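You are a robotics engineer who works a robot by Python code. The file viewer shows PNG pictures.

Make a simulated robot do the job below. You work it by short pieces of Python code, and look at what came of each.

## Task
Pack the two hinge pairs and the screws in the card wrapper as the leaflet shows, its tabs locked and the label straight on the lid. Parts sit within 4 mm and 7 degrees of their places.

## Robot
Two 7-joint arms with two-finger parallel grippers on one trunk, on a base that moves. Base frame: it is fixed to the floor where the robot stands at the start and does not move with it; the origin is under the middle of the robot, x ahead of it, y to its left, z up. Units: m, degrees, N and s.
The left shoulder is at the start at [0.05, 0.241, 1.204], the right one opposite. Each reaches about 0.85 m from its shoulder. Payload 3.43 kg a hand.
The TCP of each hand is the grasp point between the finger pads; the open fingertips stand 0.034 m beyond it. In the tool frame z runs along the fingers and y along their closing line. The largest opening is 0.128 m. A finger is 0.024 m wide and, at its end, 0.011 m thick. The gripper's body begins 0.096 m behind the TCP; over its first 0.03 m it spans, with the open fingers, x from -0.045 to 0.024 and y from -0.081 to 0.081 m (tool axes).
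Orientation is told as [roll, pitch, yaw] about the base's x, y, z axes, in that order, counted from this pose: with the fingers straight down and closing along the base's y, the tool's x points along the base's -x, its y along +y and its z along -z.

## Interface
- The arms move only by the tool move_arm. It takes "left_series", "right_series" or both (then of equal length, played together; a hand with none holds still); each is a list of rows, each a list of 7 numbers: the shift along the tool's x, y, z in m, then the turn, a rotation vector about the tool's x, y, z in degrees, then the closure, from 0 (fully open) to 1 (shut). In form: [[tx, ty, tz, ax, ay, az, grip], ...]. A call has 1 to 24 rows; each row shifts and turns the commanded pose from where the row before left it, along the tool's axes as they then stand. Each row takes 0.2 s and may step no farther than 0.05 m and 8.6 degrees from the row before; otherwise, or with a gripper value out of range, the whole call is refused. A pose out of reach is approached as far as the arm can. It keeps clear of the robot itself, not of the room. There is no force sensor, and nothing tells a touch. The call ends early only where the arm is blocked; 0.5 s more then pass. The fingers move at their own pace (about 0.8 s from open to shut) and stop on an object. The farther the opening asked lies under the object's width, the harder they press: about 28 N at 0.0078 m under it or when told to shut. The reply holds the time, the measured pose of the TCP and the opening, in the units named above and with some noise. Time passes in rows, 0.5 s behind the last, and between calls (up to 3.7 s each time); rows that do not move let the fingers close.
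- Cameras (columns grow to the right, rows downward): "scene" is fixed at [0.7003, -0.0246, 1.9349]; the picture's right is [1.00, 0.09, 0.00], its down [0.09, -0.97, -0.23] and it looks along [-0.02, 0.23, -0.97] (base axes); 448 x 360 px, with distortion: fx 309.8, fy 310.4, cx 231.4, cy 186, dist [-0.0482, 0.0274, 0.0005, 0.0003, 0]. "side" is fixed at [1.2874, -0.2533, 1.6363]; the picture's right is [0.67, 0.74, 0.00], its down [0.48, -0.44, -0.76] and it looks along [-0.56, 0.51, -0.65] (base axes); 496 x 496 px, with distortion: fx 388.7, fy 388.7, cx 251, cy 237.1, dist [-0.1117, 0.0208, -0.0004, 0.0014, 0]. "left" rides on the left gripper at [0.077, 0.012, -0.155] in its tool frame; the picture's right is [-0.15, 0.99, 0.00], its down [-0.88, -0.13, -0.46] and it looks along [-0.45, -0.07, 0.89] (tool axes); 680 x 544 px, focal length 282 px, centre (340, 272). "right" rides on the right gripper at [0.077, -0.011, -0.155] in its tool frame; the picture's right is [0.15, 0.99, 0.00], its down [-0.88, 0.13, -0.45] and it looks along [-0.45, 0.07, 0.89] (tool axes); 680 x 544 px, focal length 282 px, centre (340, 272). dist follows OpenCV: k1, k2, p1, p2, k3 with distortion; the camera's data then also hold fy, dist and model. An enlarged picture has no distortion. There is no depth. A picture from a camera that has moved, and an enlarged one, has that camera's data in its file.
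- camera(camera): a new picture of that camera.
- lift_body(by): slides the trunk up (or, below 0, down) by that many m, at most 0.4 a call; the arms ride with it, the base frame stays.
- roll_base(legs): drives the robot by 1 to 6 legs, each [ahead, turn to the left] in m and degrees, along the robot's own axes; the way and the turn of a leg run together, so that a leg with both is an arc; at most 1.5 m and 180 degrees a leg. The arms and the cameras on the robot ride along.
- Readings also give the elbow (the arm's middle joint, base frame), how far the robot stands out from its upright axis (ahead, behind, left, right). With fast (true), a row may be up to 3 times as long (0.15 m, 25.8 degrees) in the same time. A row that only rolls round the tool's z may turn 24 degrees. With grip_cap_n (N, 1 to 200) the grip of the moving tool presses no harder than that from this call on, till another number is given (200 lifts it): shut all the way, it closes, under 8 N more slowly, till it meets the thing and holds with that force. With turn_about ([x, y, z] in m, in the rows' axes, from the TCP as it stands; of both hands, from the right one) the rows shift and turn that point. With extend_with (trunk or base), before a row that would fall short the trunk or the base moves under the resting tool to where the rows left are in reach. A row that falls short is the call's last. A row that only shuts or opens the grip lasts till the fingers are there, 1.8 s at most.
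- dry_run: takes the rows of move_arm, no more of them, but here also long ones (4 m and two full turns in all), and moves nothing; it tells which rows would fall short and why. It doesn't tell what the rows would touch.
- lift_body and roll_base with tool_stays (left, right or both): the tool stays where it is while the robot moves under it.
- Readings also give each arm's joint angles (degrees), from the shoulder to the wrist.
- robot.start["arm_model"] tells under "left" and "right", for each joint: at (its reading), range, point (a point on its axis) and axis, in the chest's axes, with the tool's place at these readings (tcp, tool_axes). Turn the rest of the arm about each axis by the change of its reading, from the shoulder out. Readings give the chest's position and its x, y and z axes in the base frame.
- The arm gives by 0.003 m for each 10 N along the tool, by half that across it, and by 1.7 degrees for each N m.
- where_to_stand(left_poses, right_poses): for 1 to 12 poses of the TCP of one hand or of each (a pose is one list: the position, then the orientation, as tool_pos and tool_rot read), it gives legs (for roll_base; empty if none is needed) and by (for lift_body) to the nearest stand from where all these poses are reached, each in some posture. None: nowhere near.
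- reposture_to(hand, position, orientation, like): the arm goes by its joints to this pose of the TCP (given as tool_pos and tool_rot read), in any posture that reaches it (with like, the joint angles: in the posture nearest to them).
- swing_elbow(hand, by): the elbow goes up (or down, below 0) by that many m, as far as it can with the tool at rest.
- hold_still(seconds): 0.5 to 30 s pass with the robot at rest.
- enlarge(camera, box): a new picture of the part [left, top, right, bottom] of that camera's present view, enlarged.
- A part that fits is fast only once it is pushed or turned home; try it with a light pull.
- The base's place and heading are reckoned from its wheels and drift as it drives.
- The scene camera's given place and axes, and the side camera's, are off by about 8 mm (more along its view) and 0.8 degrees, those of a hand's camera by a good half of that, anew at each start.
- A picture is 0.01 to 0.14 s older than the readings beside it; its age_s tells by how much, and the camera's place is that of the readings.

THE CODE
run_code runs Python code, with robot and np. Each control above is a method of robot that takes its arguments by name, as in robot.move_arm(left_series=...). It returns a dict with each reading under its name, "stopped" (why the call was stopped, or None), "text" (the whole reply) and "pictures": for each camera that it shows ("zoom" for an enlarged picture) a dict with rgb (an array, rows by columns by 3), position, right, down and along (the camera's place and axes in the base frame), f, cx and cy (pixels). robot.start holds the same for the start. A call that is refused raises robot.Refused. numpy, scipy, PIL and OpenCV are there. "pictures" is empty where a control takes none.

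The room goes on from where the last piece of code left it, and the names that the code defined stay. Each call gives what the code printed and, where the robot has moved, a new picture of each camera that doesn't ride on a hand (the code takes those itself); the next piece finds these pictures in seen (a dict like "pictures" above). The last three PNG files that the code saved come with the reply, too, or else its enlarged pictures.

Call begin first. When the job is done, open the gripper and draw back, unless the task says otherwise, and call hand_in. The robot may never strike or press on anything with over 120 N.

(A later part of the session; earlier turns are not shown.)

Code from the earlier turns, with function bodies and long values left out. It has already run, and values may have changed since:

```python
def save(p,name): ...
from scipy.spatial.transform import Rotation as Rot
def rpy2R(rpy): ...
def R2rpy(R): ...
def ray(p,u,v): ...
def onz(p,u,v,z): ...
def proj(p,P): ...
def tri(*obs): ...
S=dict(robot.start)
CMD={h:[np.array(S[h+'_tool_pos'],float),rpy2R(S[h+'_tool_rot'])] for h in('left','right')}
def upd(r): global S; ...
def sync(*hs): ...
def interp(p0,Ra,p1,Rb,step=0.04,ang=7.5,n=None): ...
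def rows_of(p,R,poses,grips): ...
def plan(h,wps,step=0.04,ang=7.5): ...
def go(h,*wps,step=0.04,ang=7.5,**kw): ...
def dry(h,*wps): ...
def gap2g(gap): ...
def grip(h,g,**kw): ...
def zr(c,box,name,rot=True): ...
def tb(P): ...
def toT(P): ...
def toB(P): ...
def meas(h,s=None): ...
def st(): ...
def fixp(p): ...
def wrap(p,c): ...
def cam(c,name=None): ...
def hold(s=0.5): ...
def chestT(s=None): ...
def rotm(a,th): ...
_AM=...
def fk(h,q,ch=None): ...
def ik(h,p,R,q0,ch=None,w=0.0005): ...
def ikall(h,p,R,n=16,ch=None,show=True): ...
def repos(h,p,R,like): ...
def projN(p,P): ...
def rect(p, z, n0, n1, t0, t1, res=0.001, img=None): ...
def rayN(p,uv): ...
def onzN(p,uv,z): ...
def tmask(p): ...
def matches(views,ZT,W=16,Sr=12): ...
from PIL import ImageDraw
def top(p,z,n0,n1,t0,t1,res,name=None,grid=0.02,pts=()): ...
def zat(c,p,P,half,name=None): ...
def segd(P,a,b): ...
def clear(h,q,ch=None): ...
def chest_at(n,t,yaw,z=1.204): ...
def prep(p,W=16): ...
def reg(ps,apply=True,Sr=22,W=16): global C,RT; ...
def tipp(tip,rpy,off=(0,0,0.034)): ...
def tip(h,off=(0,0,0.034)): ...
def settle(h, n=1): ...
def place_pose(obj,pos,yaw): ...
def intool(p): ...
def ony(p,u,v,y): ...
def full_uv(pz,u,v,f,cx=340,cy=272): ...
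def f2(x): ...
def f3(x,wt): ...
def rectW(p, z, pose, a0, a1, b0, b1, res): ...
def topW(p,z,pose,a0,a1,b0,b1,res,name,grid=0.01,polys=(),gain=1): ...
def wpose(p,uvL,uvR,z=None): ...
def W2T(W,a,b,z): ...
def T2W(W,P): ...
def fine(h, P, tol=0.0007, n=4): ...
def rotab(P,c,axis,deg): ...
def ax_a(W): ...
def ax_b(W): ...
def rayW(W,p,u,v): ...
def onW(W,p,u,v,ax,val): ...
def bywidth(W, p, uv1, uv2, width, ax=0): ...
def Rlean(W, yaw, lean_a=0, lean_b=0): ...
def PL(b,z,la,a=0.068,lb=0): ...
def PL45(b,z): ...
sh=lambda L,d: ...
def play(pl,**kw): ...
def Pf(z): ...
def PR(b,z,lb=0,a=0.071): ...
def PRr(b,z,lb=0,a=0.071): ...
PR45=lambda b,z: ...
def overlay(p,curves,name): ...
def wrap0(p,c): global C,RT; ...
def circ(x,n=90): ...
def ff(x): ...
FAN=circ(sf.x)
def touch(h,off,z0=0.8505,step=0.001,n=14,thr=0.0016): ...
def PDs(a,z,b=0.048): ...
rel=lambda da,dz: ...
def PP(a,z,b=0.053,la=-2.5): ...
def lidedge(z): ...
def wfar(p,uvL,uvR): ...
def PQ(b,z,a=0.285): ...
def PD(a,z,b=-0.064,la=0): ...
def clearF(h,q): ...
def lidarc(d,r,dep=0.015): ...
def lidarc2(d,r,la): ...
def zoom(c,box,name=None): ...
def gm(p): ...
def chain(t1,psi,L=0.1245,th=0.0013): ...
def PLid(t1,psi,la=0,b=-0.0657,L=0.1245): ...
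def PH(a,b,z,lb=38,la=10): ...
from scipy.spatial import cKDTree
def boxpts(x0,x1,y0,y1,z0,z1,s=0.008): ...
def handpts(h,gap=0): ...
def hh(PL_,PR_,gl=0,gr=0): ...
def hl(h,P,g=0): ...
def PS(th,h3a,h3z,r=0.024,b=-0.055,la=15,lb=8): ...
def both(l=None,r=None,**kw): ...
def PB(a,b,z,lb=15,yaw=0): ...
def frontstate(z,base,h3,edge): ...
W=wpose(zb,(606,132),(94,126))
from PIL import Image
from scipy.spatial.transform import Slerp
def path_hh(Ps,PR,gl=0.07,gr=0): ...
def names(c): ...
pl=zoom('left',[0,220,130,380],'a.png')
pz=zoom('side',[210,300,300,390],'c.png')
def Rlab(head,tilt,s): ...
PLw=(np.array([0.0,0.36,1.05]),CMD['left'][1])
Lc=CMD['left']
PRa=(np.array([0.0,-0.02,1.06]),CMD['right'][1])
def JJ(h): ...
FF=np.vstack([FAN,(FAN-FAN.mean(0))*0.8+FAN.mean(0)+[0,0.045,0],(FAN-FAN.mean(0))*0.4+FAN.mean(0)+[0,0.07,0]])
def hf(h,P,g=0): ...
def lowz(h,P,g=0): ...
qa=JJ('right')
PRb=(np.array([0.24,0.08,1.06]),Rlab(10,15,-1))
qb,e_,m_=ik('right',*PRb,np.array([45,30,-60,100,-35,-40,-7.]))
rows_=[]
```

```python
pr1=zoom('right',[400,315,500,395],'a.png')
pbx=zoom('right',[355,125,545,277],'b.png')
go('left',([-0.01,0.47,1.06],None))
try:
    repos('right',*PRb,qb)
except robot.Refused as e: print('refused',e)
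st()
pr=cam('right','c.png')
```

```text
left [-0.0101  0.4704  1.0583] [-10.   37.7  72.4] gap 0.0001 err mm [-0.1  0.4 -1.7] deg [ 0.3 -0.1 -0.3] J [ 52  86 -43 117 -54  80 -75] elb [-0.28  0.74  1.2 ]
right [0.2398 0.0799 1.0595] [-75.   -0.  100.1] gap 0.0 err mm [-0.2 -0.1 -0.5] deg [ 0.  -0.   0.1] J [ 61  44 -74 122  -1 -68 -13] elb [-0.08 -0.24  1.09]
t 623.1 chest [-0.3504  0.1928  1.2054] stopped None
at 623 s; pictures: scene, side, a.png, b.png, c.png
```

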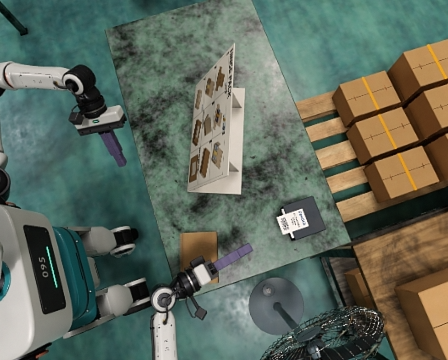

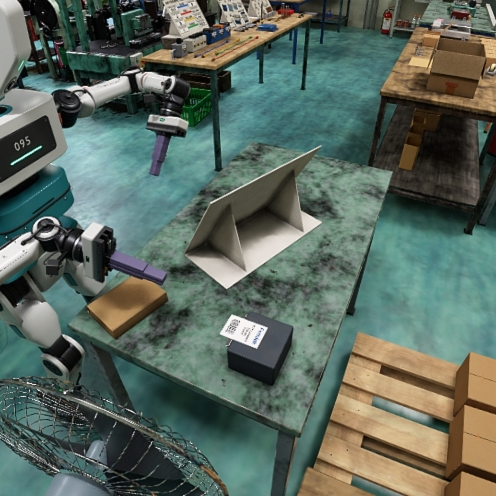

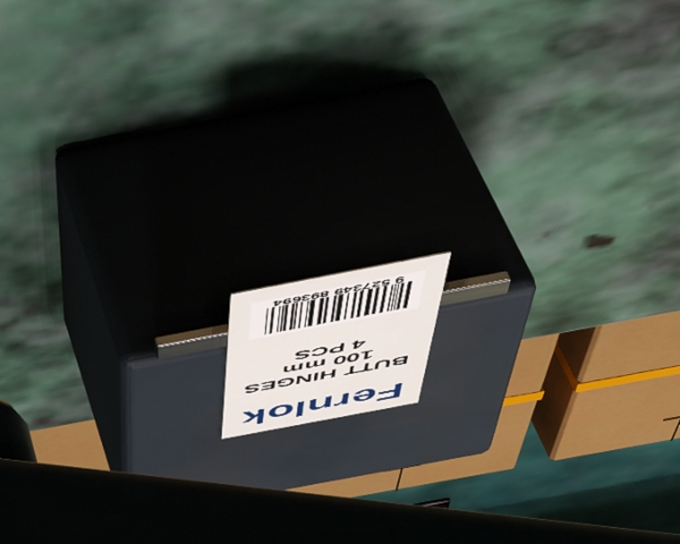

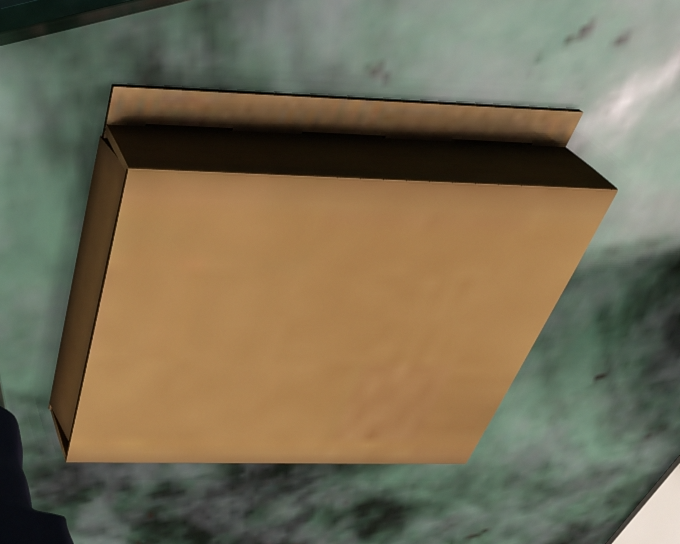

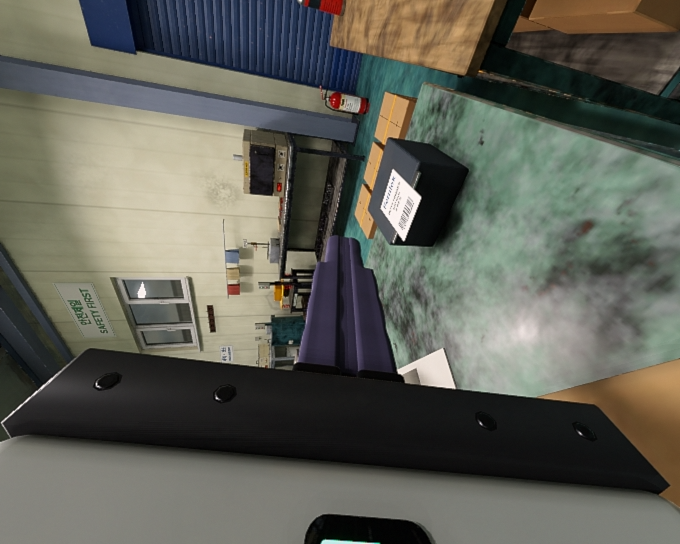

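```python
print('near-left',tri((pl,217,291),(pz,124,78),(pr1,451,252)))
print('near-right',tri((pl,203,100),(pz,57,185),(pr1,231,294)))
print('far-left',tri((pz,317,150),(pr1,418,404)))
print('far-right',tri((pz,260,264),(pr1,222,439)))
print('W',wpose(pbx,(583,111),(113,86)))
for uv in ((128,168),(617,190),(468,463),(67,462)): print(T2W(W,onz(pbx,*uv,0.8865)))
P1=tipp([0.365,0.12,0.965],Rlab(0,8,-1))
P2=tipp([0.38,0.12,0.93],Rlab(0,8,-1))
P3=tipp([0.41,0.12,0.925],Rlab(0,8,-1))
dry('right',P1,P2,P3)
print([lowz('right',P_) for P_ in (P1,P2,P3)],[hl('right',P_) for P_ in (P1,P2,P3)],[hf('right',P_) for P_ in (P1,P2,P3)])
go('right',(P1[0],P1[1],gap2g(0.03)),step=0.03)
st()
pr2=zoom('right',[270,130,470,290],'a.png')
pz2=zoom('side',[90,230,300,440],'b.png')
```

```text
near-left (array([0.3955, 0.1485, 0.9239]), [0.0011, 0.0015, 0.0022])
near-right (array([0.3946, 0.0879, 0.9242]), [0.0009, 0.0014, 0.002])
far-left (array([0.4849, 0.1456, 0.9249]), [0.002, 0.002])
far-right (array([0.4846, 0.0861, 0.9244]), [0.0021, 0.0021])
width 0.16628217550553473
W [  0.043    0.1299 -17.2235]
[ 0.0123 -0.0845  0.8865]
[0.0126 0.0811 0.8865]
[0.1279 0.0819 0.8865]
[ 0.1286 -0.0843  0.8865]
every row is in reach
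[0.903, 0.868, 0.863] [0.146, 0.152, 0.153] [0.242, 0.235, 0.225]
left [-0.0102  0.4702  1.0585] [-10.   37.6  72.4] gap 0.0001 err mm [-0.2  0.2 -1.5] deg [ 0.4 -0.1 -0.3] J [ 52  86 -43 117 -54  80 -75] elb [-0.28  0.74  1.2 ]
right [0.33   0.1207 0.9715] [-82.1   0.1  90.3] gap 0.03 err mm [-1.3  0.7  1.8] deg [-0.1 -0.1  0.3] J [ 54  22 -77  87 -26 -63   0] elb [-0.05 -0.14  1.03]
t 624.5 chest [-0.3505  0.1927  1.2055] stopped None
at 624 s; pictures: scene, side, a.png, b.png
```

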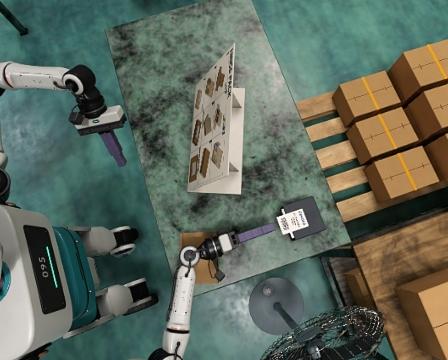

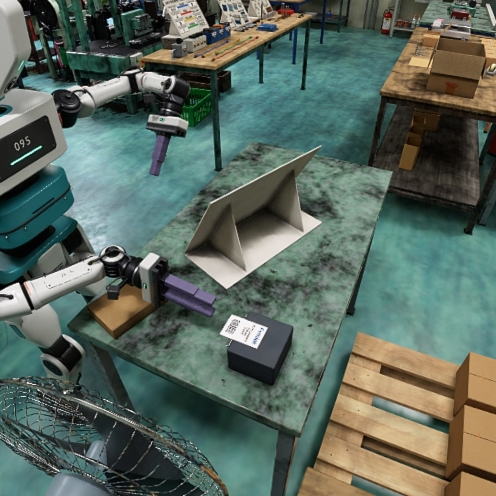

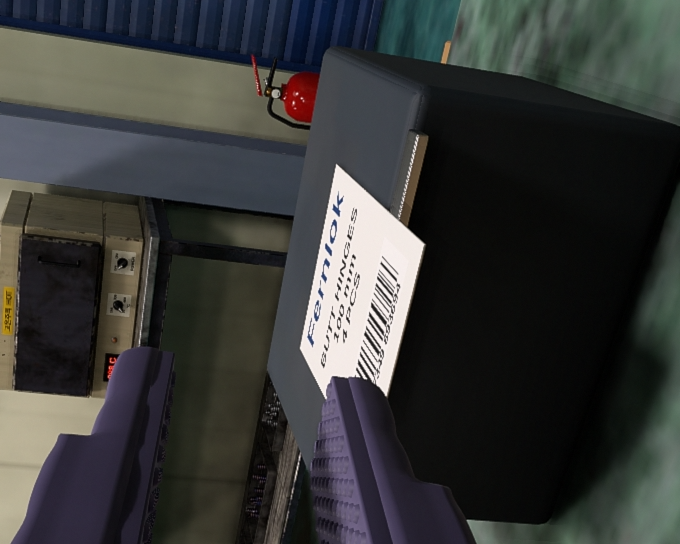

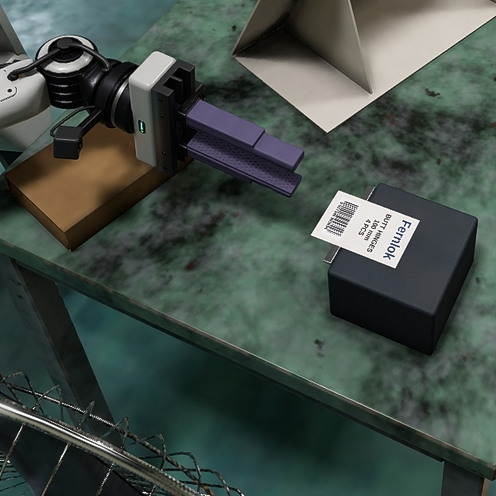

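```python
print('near-right',tri((pl,203,100),(pr2,425,244)),tri((pr1,231,294),(pr2,425,244),(pl,203,100),(pz,57,185)))
print('far-right',tri((pz,260,264),(pr2,337,165)),'far-left',tri((pz,317,150),(pr2,301,350)))
pl2=cam('left','a.png')
print(np.round(fk('right',JJ('right'))[2],3))
pz3=zoom('side',[60,230,170,340],'b.png')
```

```text
near-right (array([0.3928, 0.0901, 0.9256]), [0.0001, 0.0001]) (array([0.3942, 0.0887, 0.9245]), [0.0028, 0.0019, 0.0005, 0.0006])
far-right (array([0.4847, 0.0888, 0.9253]), [0.0007, 0.0007]) far-left (array([0.4845, 0.1492, 0.9253]), [0.0013, 0.0013])
[[-0.297  0.017  1.205]
 [-0.295 -0.047  1.205]
 [-0.225 -0.081  1.154]
 [-0.053 -0.14   1.034]
 [ 0.004 -0.063  1.016]
 [ 0.095  0.119  1.002]
 [ 0.15   0.119  0.995]]
at 624 s; pictures: a.png, b.png
```

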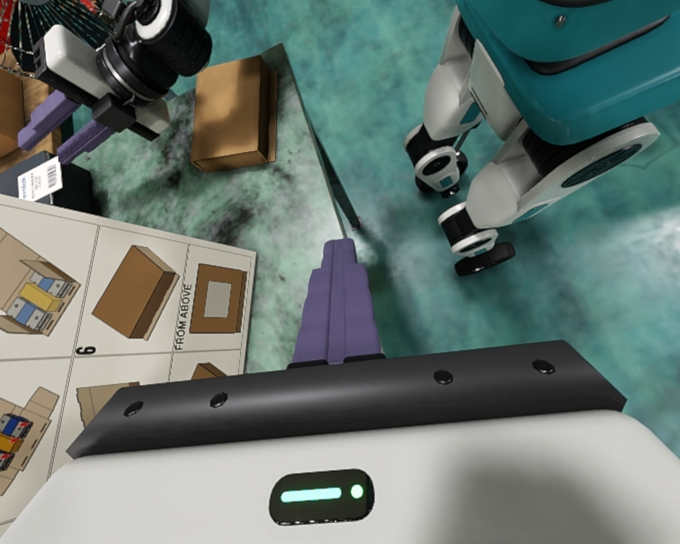

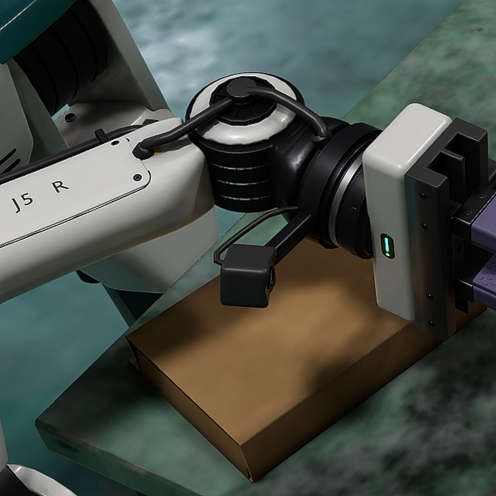

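```python
def j6(h,q):
    at,P,A,tcp,TA,_=_AM[h]; R=np.eye(3);t=np.zeros(3)
    for i in range(5):
        Ri=rotm(A[i],np.radians(q[i]-at[i])); t=t+R@(P[i]-Ri@P[i]); R=R@Ri
    cp,cR=chestT()
    return cR@(R@P[5]+t)+cp, cR@R@A[5]
c6,a6=j6('right',JJ('right')); a6=a6*np.sign(a6[2]); print(c6,a6)
u6=np.cross(a6,[1,0,0]);u6/=np.linalg.norm(u6);v6=np.cross(a6,u6)
pl3=zoom('left',[90,0,290,160])
for pp_,nm in ((pz3,'a.png'),(pl3,'b.png')):
    I_=Image.fromarray(pp_['rgb']); d_=ImageDraw.Draw(I_)
    for o_,col in ((0.04,(0,255,0)),(0,(255,255,0)),(-0.04,(255,0,0)),(-0.06,(255,0,255)),(-0.08,(0,255,255))):
        d_.line([tuple(proj(pp_,c6+o_*a6+0.036*(np.cos(k)*u6+np.sin(k)*v6))) for k in np.linspace(0,2*np.pi,40)],fill=col)
    I_.save(nm)
```

```text
[0.0953 0.1189 1.0025] [0.1382 0.0064 0.9904]
at 624 s; pictures: a.png, b.png
```

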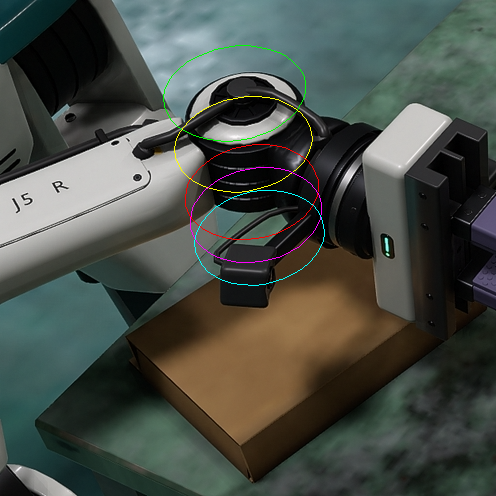

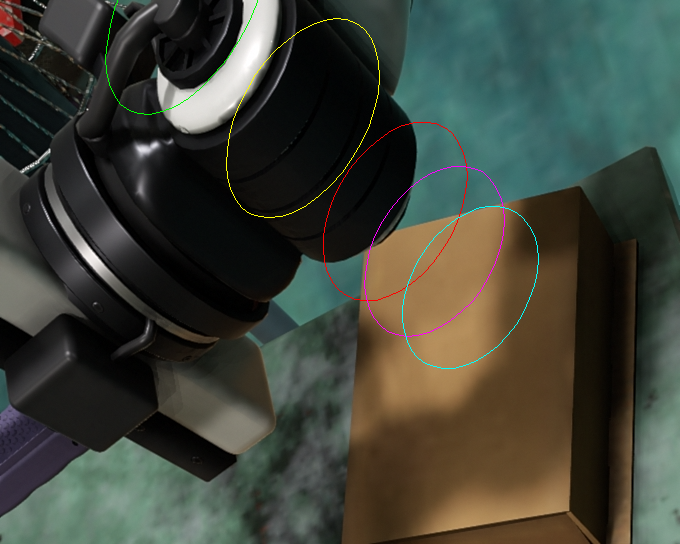

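```python
RL=Rlab(-0.7,7,-1)
P2=tipp([0.381,0.1197,0.9255],RL)
go('right',(P2[0]+np.array([0,0,0.015]),P2[1]),step=0.015)
print(fine('right',P2))
st(); print(tip('right',(0,0,0.034)))
pr3=zoom('right',[280,170,420,282],'a.png')
pz2=zoom('side',[170,280,280,390],'b.png')
```

```text
[-0.6  0.2 -0.2]
left [-0.0101  0.4703  1.0584] [-9.9 37.8 72.5] gap 0.0001 err mm [-0.1  0.3 -1.6] deg [ 0.2  0.  -0.3] J [ 52  86 -43 117 -54  80 -75] elb [-0.28  0.74  1.2 ]
right [0.3467 0.1203 0.9294] [-83.2  -0.1  89.4] gap 0.03 err mm [-1.1 -0.1  0.6] deg [ 0.3 -0.1  0.3] J [ 52  18 -79  75 -33 -58   8] elb [-0.05 -0.12  1.02]
t 628.4 chest [-0.3498  0.1931  1.2074] stopped None
[0.3804 0.1199 0.9254]
at 628 s; pictures: scene, side, a.png, b.png
```

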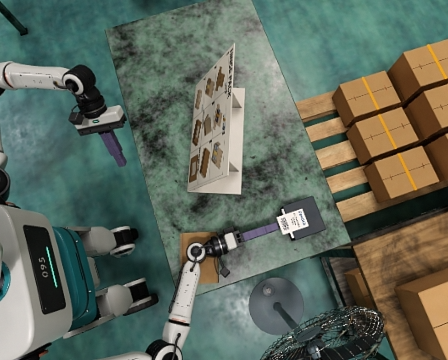

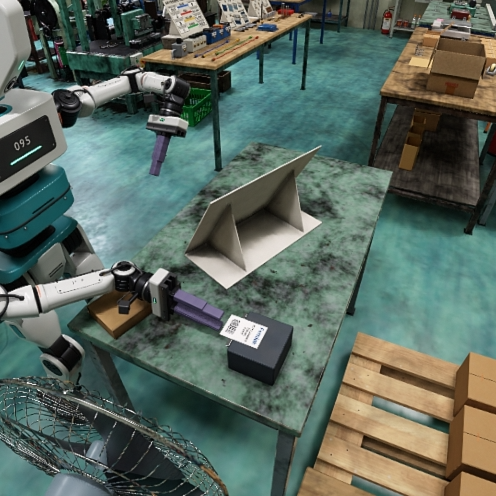

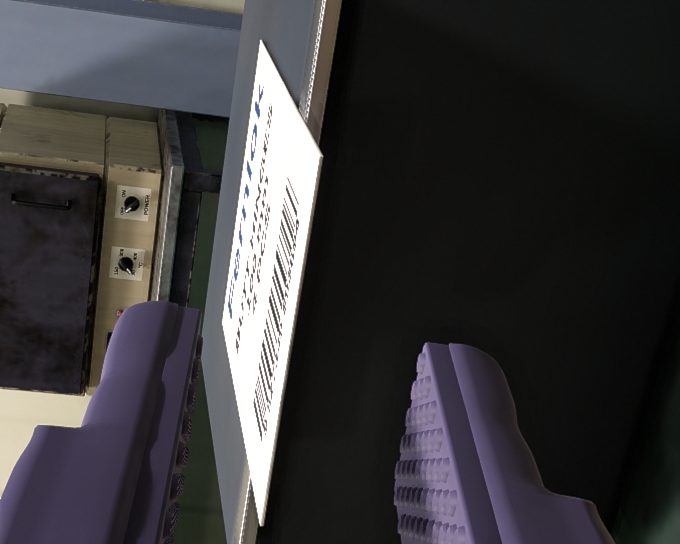

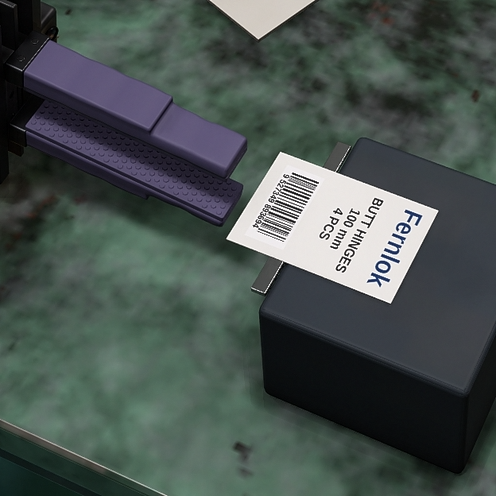

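```python
NR=tri((pr3,322,156),(pr2,425,244),(pz2,226,238)); NL=tri((pr3,260,526),(pz2,278,152))
FR=tri((pr3,261,40),(pr2,337,165),(pz2,391,303)); FL=tri((pr3,223,322),(pr2,301,350),(pz2,438,210))
for k in (NR,NL,FR,FL): print(k)
print('plate',tri((pr2,428,135),(pz2,263,294)))
# fingertip check in the side view
pm,Rm=meas('right')
for y_ in (-0.015,0.015):
    for x_ in (-0.012,0.012): print(y_,x_,np.round(proj(pz2,pm+Rm@[x_,y_,0.034])),np.round(proj(pr3,pm+Rm@[x_,y_,0.034])))
```

```text
(array([0.3936, 0.0905, 0.9251]), [0.0011, 0.0002, 0.0009])
(array([0.393 , 0.1503, 0.9254]), [0.0018, 0.0018])
(array([0.484 , 0.0892, 0.9259]), [0.0012, 0.0001, 0.0013])
(array([0.4839, 0.1495, 0.926 ]), [0.0013, 0.0006, 0.0018])
plate (array([0.4236, 0.0706, 0.9201]), [0.0001, 0.0001])
-0.015 -0.012 [243. 149.] [191. 435.]
-0.015 0.012 [221. 184.] [211. 280.]
0.015 -0.012 [240. 183.] [392. 463.]
0.015 0.012 [218. 218.] [423. 311.]
at 628 s; pictures: none, as the robot has not moved
```

```python
P3=tipp([0.4072,0.1200,0.9258],RL)
go('right',(CMD['right'][0]+np.array([0.013,0,0]),None,gap2g(0.02)),step=0.008)
print(fine('right',P3))
grip('right',gap2g(0.010))
st(); print(tip('right',(0,0,0.034)))
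pr3=zoom('right',[280,170,420,282],'a.png')
pz2=zoom('side',[170,280,280,390],'b.png')
```

```text
[-0.3 -1.1 -0. ]
left [-0.0101  0.4703  1.0583] [-9.9 37.8 72.5] gap 0.0001 err mm [-0.1  0.3 -1.7] deg [ 0.2  0.  -0.3] J [ 52  86 -43 117 -54  80 -75] elb [-0.28  0.74  1.2 ]
right [0.3731 0.1189 0.9297] [-83.    0.3  89.4] gap 0.0099 err mm [ 0.7 -0.6 -0.3] deg [-0.3 -0.2  0.1] J [ 53  16 -78  69 -33 -54   9] elb [-0.04 -0.1   1.03]
t 634.9 chest [-0.3498  0.1931  1.2074] stopped None
[0.4068 0.1185 0.9256]
at 635 s; pictures: scene, side, a.png, b.png
```

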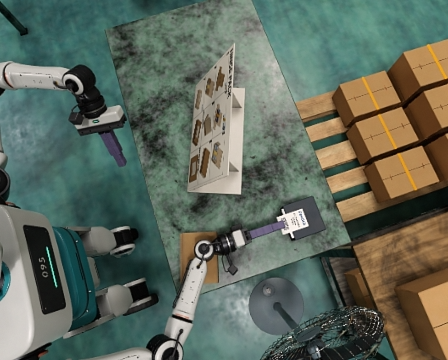

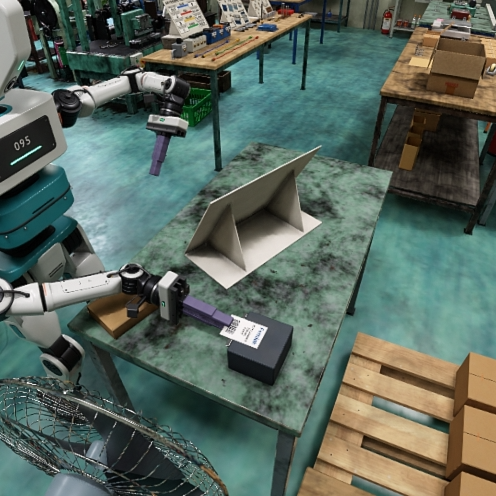

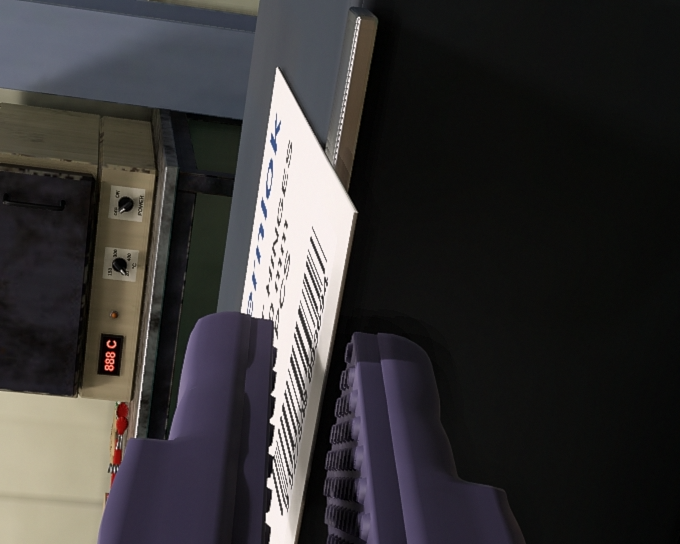

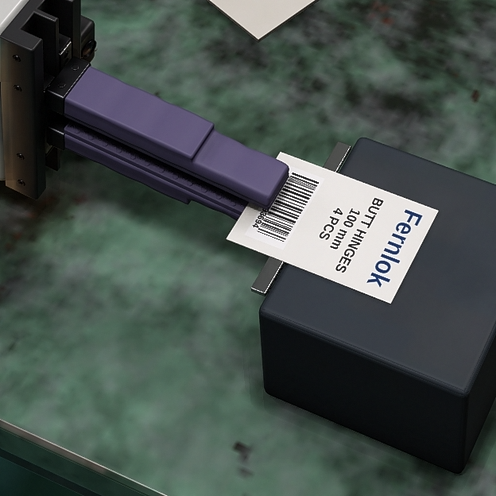

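```python
grip('right',gap2g(0.005),grip_cap_n=20)
grip('right',1,grip_cap_n=20)
hold(0.6)
st(); print(tip('right',(0,0,0.034)))
pr3=zoom('right',[280,170,420,282],'a.png')
pz2=zoom('side',[170,280,280,390],'b.png')
```

```text
left [-0.0103  0.4704  1.0584] [-10.   37.8  72.5] gap 0.0001 err mm [-0.3  0.4 -1.6] deg [ 0.2 -0.1 -0.2] J [ 52  86 -43 117 -54  80 -75] elb [-0.28  0.74  1.2 ]
right [0.3726 0.1194 0.9304] [-83.2   0.   89.5] gap 0.0003 err mm [ 0.2 -0.1  0.4] deg [-0.  -0.4  0.2] J [ 53  15 -78  69 -34 -54   9] elb [-0.05 -0.11  1.03]
t 637.6 chest [-0.35    0.1932  1.2074] stopped None
[0.4063 0.1191 0.9264]
at 638 s; pictures: scene, side, a.png, b.png
```

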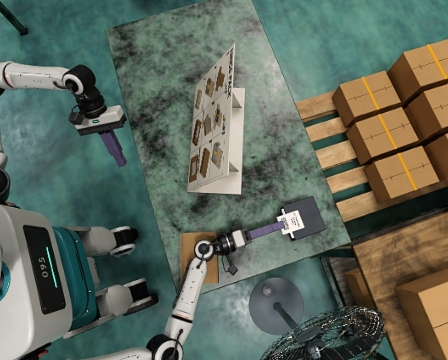

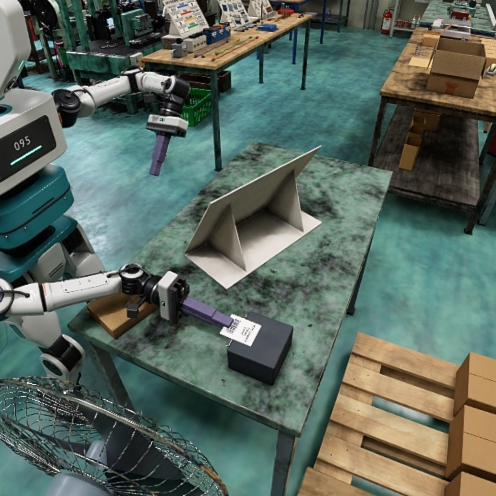

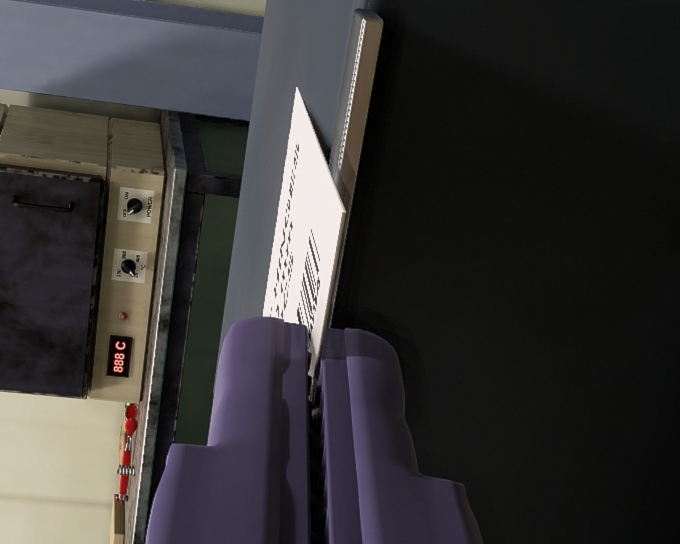

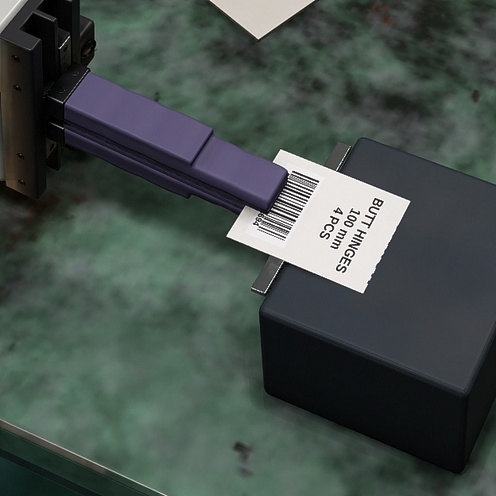

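```python
Pc=CMD['right']
go('right',(Pc[0]+np.array([-0.002,0,0.010]),None),step=0.003)
st()
pz2=zoom('side',[170,280,280,390],'a.png')
go('right',(Pc[0]+np.array([-0.012,0,0.025]),None),step=0.005)
st()
pr3=zoom('right',[280,170,420,282],'b.png')
pz3=zoom('side',[170,280,280,390],'c.png')
```

```text
left [-0.0102  0.4703  1.0584] [-9.9 37.8 72.5] gap 0.0001 err mm [-0.2  0.3 -1.6] deg [ 0.2  0.  -0.3] J [ 52  86 -43 117 -54  80 -75] elb [-0.28  0.74  1.2 ]
right [0.3706 0.1187 0.9393] [-82.9   0.   89.5] gap 0.0 err mm [ 0.2 -0.7 -0.7] deg [-0.  -0.1  0.2] J [ 54  16 -77  71 -31 -55   7] elb [-0.04 -0.11  1.03]
t 638.6 chest [-0.3498  0.1931  1.2074] stopped None
left [-0.0102  0.4703  1.0584] [-9.9 37.8 72.5] gap 0.0001 err mm [-0.2  0.3 -1.6] deg [ 0.2  0.  -0.3] J [ 52  86 -43 117 -54  80 -75] elb [-0.28  0.74  1.2 ]
right [0.3614 0.1191 0.9559] [-82.7   0.   89.5] gap 0.0 err mm [ 1.  -0.4  0.9] deg [0.  0.1 0.2] J [ 54  18 -77  76 -29 -58   4] elb [-0.04 -0.12  1.03]
t 639.7 chest [-0.3498  0.1931  1.2074] stopped None
at 640 s; pictures: scene, side, a.png, b.png, c.png
```

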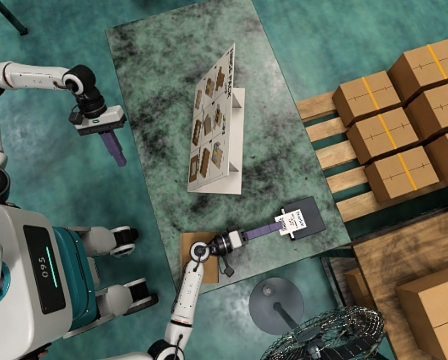

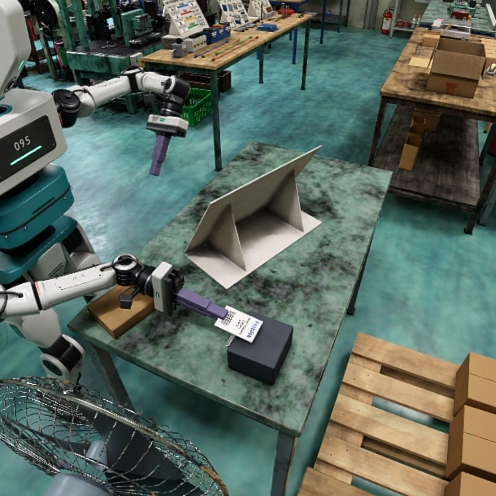

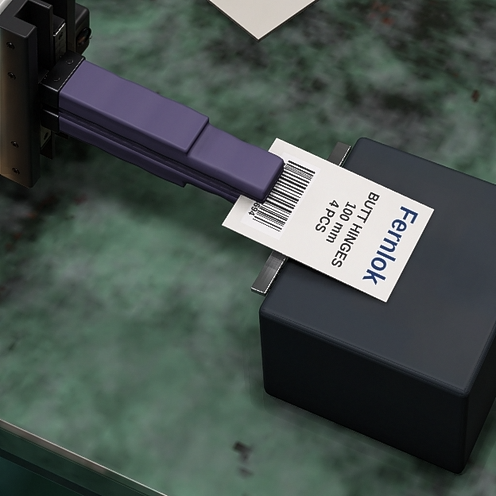

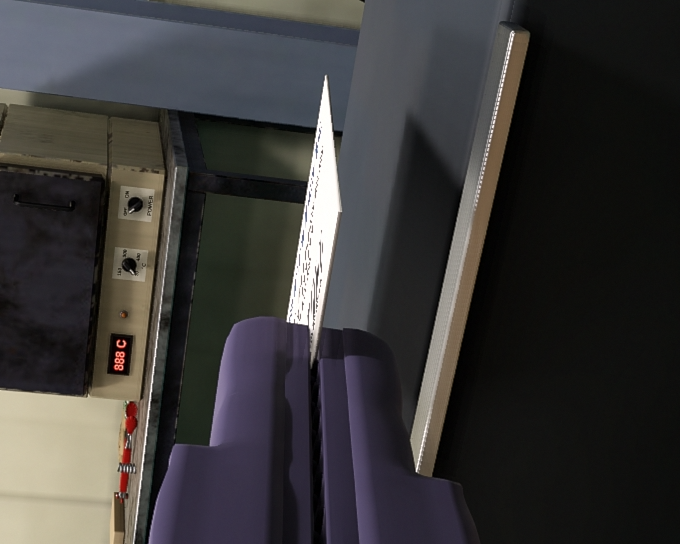

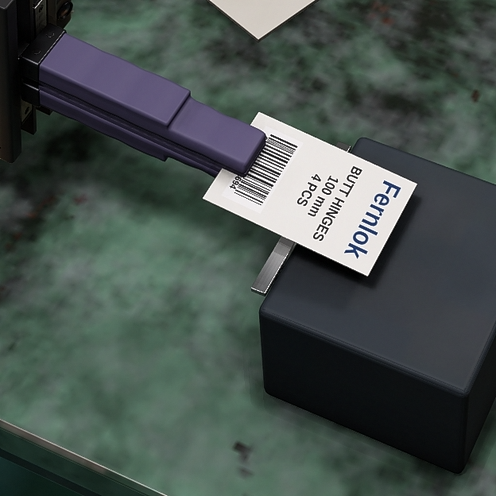

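```python
def PLb(a,b,z,tilt=10,dh=0): return tipp(W2T(W,a,b,z),Rlab(W[2]+90+dh,tilt,-1))
Q1=tipp([0.34,0.12,1.0],Rlab(0,8,-1))
Q2=tipp([0.235,0.11,1.0],Rlab(35,9,-1))
Q3=PLb(0.0705,-0.032,0.99)
Q4=PLb(0.0705,-0.032,0.93)
Q5=PLb(0.0705,-0.032,0.90)
dry('right',Q1,Q2,Q3,Q4,Q5)
def chk(h,Ps,q0):
    q_=q0
    for A,B in zip(Ps[:-1],Ps[1:]):
        sl=Slerp([0,1],Rot.from_matrix([A[1],B[1]])); r_=[]
        for s in np.linspace(0,1,6):
            P_=((1-s)*A[0]+s*B[0],sl(s).as_matrix()); q_,e_,m_=ik(h,*P_,q_)
            r_.append((hf(h,P_),min(clearF(h,q_)),hl(h,P_),lowz(h,P_),m_))
        print('fan hand/arm, leaf, low, margin',np.round(np.min(r_,0),3),np.round(q_))
chk('right',[CMD['right'],Q1,Q2,Q3,Q4,Q5],JJ('right'))
```

```text
every row is in reach
fan hand/arm, leaf, low, margin [ 0.232  0.288  0.142  0.887 39.341] [ 39.  18. -56.  96. -31. -61. -20.]
fan hand/arm, leaf, low, margin [ 0.17   0.27   0.142  0.938 26.818] [ 25.  48. -45. 117.   7. -23. -45.]
fan hand/arm, leaf, low, margin [ 0.112  0.186  0.19   0.933 26.417] [ 22.  69. -42. 110. -29.  37.  -3.]
fan hand/arm, leaf, low, margin [ 0.109  0.182  0.258  0.873 33.849] [ 19.  63. -45. 103. -27.  39. -13.]
fan hand/arm, leaf, low, margin [ 0.11   0.182  0.259  0.843 41.326] [ 18.  60. -47.  98. -27.  41. -17.]
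at 640 s; pictures: scene, side
```

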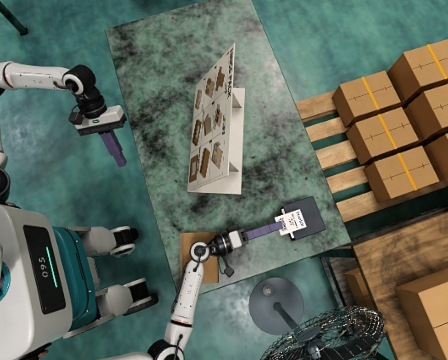

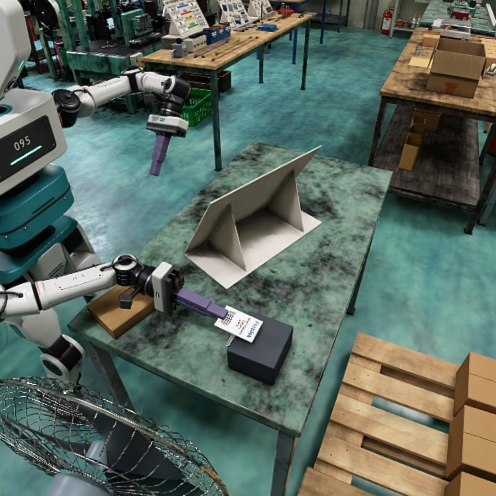

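```python
go('right',(CMD['right'][0]+np.array([0,0,0.025]),None),Q1,Q2,Q3,step=0.025,ang=6)
st()
go('right',PLb(0.0705,-0.032,0.945),step=0.02)
st()
pr3=cam('right','a.png')
pz3=zoom('side',[30,240,180,390],'b.png')
```

```text
left [-0.0102  0.4704  1.0583] [-9.9 37.8 72.5] gap 0.0001 err mm [-0.2  0.4 -1.7] deg [ 0.2  0.  -0.3] J [ 52  86 -44 118 -54  80 -75] elb [-0.27  0.75  1.2 ]
right [0.0916 0.0473 0.995 ] [-80.2   0.2 162.7] gap 0.0 err mm [-0.2 -0.3 -0.9] deg [ 0.1 -0.3 -0. ] J [ 21  68 -42 110 -29  37  -3] elb [-0.23 -0.33  1.09]
t 643.7 chest [-0.3498  0.1932  1.2078] stopped None
left [-0.0101  0.4703  1.0584] [-9.9 37.8 72.5] gap 0.0001 err mm [-0.1  0.3 -1.6] deg [ 0.2  0.  -0.3] J [ 52  86 -44 118 -54  80 -75] elb [-0.27  0.75  1.2 ]
right [0.0907 0.048  0.9502] [-80.3   0.2 162.8] gap 0.0 err mm [-1.1  0.4 -0.7] deg [ 0.2 -0.3  0.1] J [ 18  64 -42 105 -30  39  -9] elb [-0.23 -0.32  1.07]
t 644.7 chest [-0.3498  0.1931  1.2078] stopped None
at 645 s; pictures: scene, side, a.png, b.png
```

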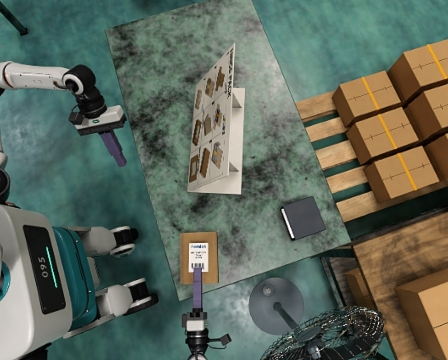

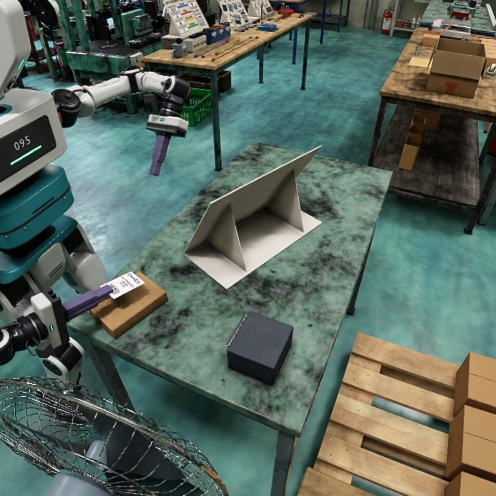

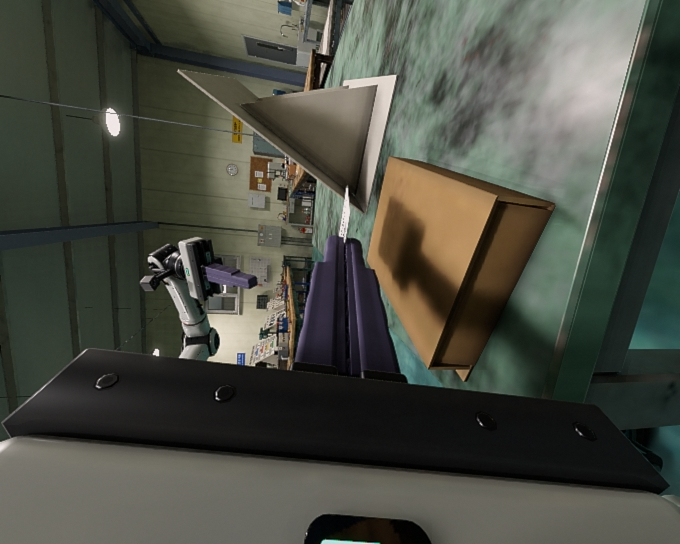

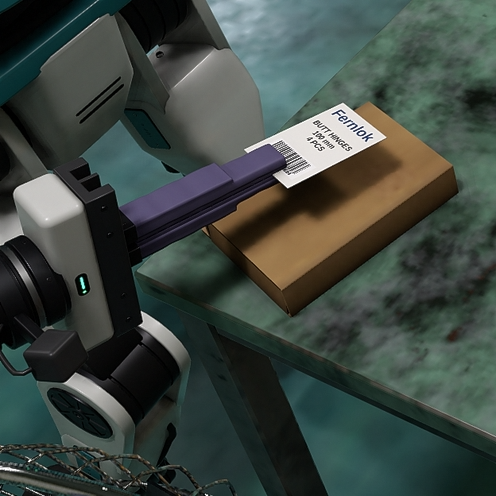

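```python
for lb_,la_ in ((38,10),(28,10),(20,10),(20,0),(15,0)):
    o_=[]
    for (b_,z_) in ((0.06,0.94),(0.035,0.89)):
        P_=PH(0.0705,b_,z_,lb_,la_); q_,e_,m_=ik('left',*P_,np.array([60,30,-66,100,-95,68,-45.]))
        o_.append((hl('left',P_),[float(k) for k in clear('left',q_)],hh(P_,PLb(0.0705,-0.032,0.90)),round(m_)))
    print(lb_,la_,o_)
pr4=zoom('right',[400,160,580,400],'a.png')
Image.fromarray((255*(pr4['rgb']/255.)**0.6).astype(np.uint8)).save('a.png')
```

```text
38 10 [(0.044, [0.355, 0.147, 0.118], 0.082, 52), (0.064, [0.334, 0.128, 0.117], 0.046, 49)]
28 10 [(0.071, [0.35, 0.165, 0.139], 0.078, 48), (0.09, [0.326, 0.153, 0.144], 0.044, 45)]
20 10 [(0.094, [0.345, 0.185, 0.155], 0.076, 44), (0.113, [0.32, 0.177, 0.166], 0.044, 40)]
20 0 [(0.089, [0.335, 0.155, 0.141], 0.077, 38), (0.098, [0.309, 0.146, 0.146], 0.044, 34)]
15 0 [(0.103, [0.333, 0.172, 0.154], 0.076, 35), (0.116, [0.306, 0.164, 0.164], 0.044, 31)]
at 645 s; pictures: a.png
```

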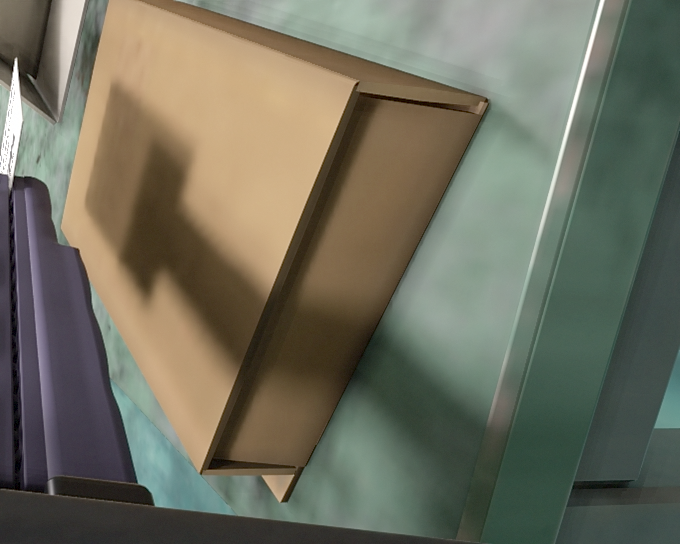

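```python
LQ2=PH(0.0705,0.062,0.945,28,8)
LQ1=(np.array([0.03,0.28,1.04]),LQ2[1])
chk('left',[CMD['left'],LQ1,LQ2],JJ('left'))
dry('left',LQ1,LQ2)
go('left',LQ1,LQ2,step=0.03)
go('right',PLb(0.0705,-0.032,0.915),step=0.015)
hold(0.5)
st()
pl3=cam('left','a.png')
```

```text
fan hand/arm, leaf, low, margin [ 0.515  0.546  0.142  1.003 21.205] [ 92.  50. -85. 120. -74.  69. -38.]
fan hand/arm, leaf, low, margin [ 0.382  0.411  0.068  0.944 24.257] [ 84.  25. -85.  91. -82.  66. -43.]
every row is in reach
left [0.124  0.1757 0.981 ] [-7.9 27.8 72.7] gap 0.0001 err mm [-2.7  0.   0.6] deg [ 0.2  0.  -0.1] J [ 71  22 -67  91 -95  80 -43] elb [-0.03  0.54  1.12]
right [0.0917 0.0487 0.9211] [-80.1   0.2 162.8] gap 0.0 err mm [-0.1  1.1  0.2] deg [ 0.  -0.2  0.1] J [ 16  61 -43 101 -30  40 -13] elb [-0.23 -0.31  1.06]
t 649.0 chest [-0.3491  0.1931  1.2046] stopped None
at 649 s; pictures: scene, side, a.png
```

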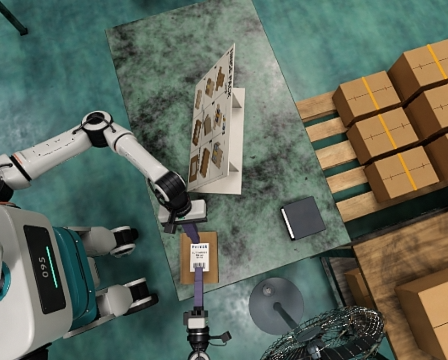

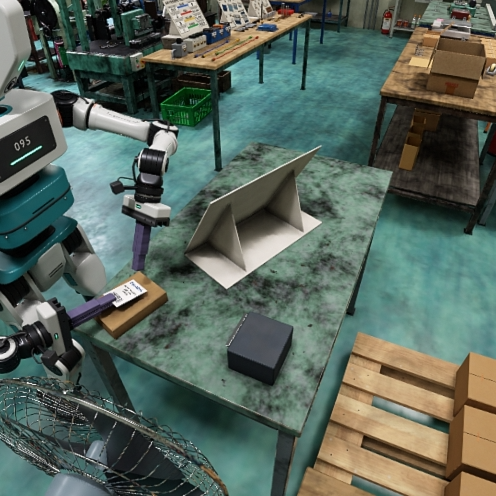

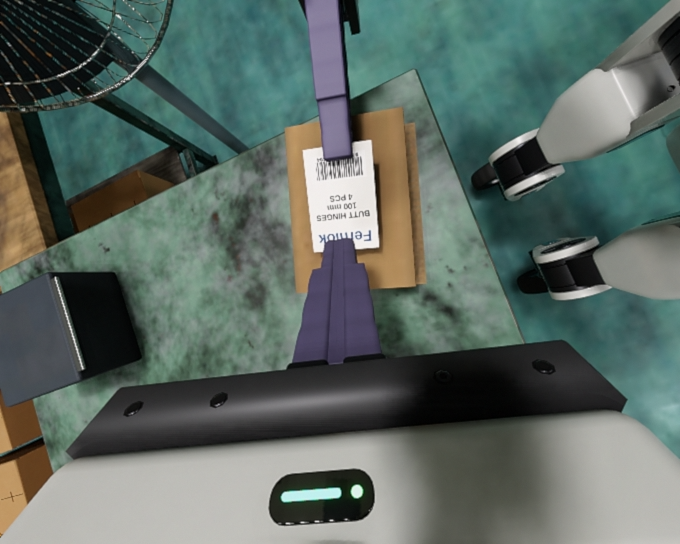

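```python
pl3=zoom('left',[230,95,485,299],'a.png')
pr3=zoom('right',[290,150,490,310],'b.png')
pz3=zoom('side',[85,260,175,350],'c.png')
```

```text
at 649 s; pictures: a.png, b.png, c.png
```

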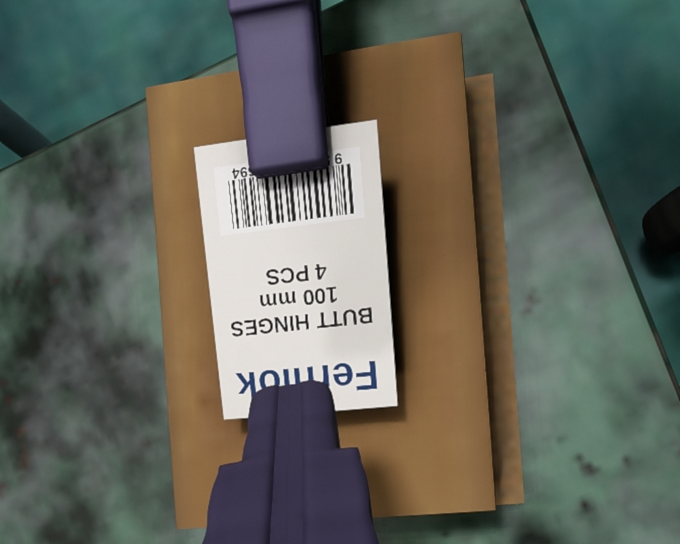

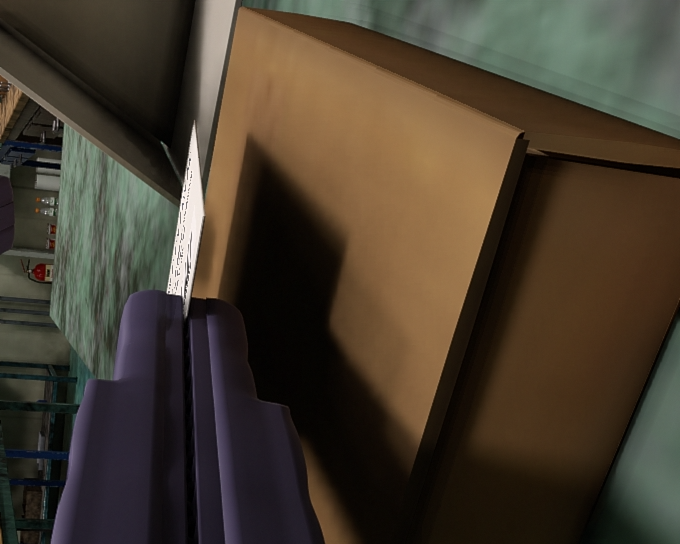

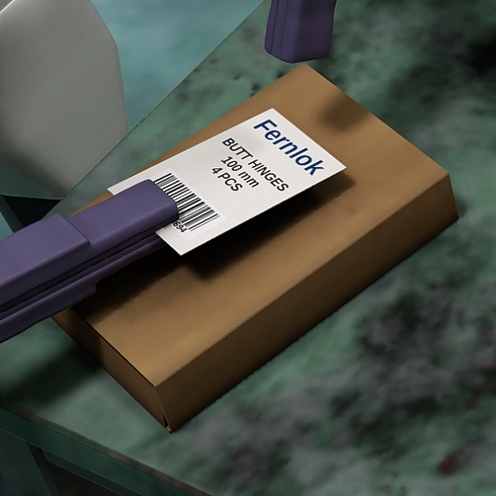

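```python
def onplane(pic,u,v,p0,nv):
    o_,d_=ray(pic,u,v); return o_+d_*((p0-o_)@nv)/(d_@nv)
def quad(Q):
    # order: back-right, front-right, front-left, back-left (wrapper frame)
    Q=np.array(Q); c_=Q.mean(0); db=(Q[2]+Q[3]-Q[0]-Q[1])/2; da=(Q[0]+Q[3]-Q[1]-Q[2])/2
    return 'centre',np.round(c_*1000,1),'size',round(np.linalg.norm(da)*1000,1),round(np.linalg.norm(db)*1000,1),'angle',round(np.degrees(np.arctan2(-db[0],db[1])),2),round(np.degrees(np.arctan2(da[1],da[0])),2)
pm,Rm=meas('right')
lid=[T2W(W,onz(pl3,*uv,0.8865)) for uv in ((145,87),(461,32),(495,510),(176,529))]
lab=[T2W(W,onplane(pl3,*uv,pm,Rm[:,1])) for uv in ((194,147),(377,120),(398,406),(223,420))]
print(np.round(lid,4)); print(np.round(lab,4))
print('lid',quad(lid)); print('lab',quad(lab))
print('tri label', [np.round(T2W(W,tri((pl3,*a_),(pz3,*b_))[0]),4) for a_,b_ in (((194,147),(181,255)),((377,120),(109,191)),((398,406),(273,108)),((223,420),(347,168)))])
print('tri lid', [np.round(T2W(W,tri((pl3,*a_),(pz3,*b_))[0]),4) for a_,b_ in (((145,87),(156,386)),((495,510),(305,63)),((176,529),(449,173)))])
print('tip',T2W(W,tip('right',(0,0,0.034))))
```

```text
[[ 0.1301 -0.0823  0.8865]
 [ 0.0129 -0.0819  0.8865]
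 [ 0.0128  0.0851  0.8865]
 [ 0.1291  0.0855  0.8865]]
[[ 0.1029 -0.042   0.9173]
 [ 0.0424 -0.0415  0.917 ]
 [ 0.0428  0.0478  0.9014]
 [ 0.1036  0.0475  0.9017]]
lid ('centre', array([ 71.2,   1.6, 886.5]), 'size', np.float64(116.7), np.float64(167.4), 'angle', np.float64(0.18), np.float64(-0.02))
lab ('centre', array([ 72.9,   3. , 909.4]), 'size', np.float64(60.7), np.float64(90.8), 'angle', np.float64(-0.36), np.float64(-0.37))
tri label [array([ 0.1031, -0.0419,  0.9171]), array([ 0.0428, -0.0417,  0.9154]), array([0.0427, 0.0476, 0.9008]), array([0.1036, 0.0472, 0.9014])]
tri lid [array([ 0.1306, -0.082 ,  0.8859]), array([0.0126, 0.0852, 0.8842]), array([0.1297, 0.0853, 0.8848])]
tip [ 0.07   -0.0309  0.9153]
at 649 s; pictures: none, as the robot has not moved
```

```python
print(fine('right',PLb(0.0683,-0.031,0.908,12,0.45)))
go('left',PH(0.071,0.052,0.925,25,3),step=0.015)
hold(0.5)
st(); print('tip',T2W(W,tip('right',(0,0,0.034))))
pl3=zoom('left',[215,75,495,299],'a.png')
pr3=zoom('right',[290,150,490,310],'b.png')
```

```text
[-0.3 -1.4  1.1]
left [0.1237 0.1646 0.9601] [-3.  25.  72.4] gap 0.0001 err mm [-2.7  1.1 -0.7] deg [-0.   0.  -0.3] J [ 72  16 -70  84 -94  83 -45] elb [-0.02  0.51  1.12]
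right [0.0901 0.0479 0.9163] [-78.1   0.1 163.3] gap 0.0 err mm [-0.2 -1.  -0.3] deg [ 0.2 -0.1  0.1] J [ 18  62 -44 101 -32  40 -11] elb [-0.23 -0.31  1.06]
t 655.0 chest [-0.3491  0.1931  1.2046] stopped None
tip [ 0.0685 -0.0324  0.9093]
at 655 s; pictures: scene, side, a.png, b.png
```

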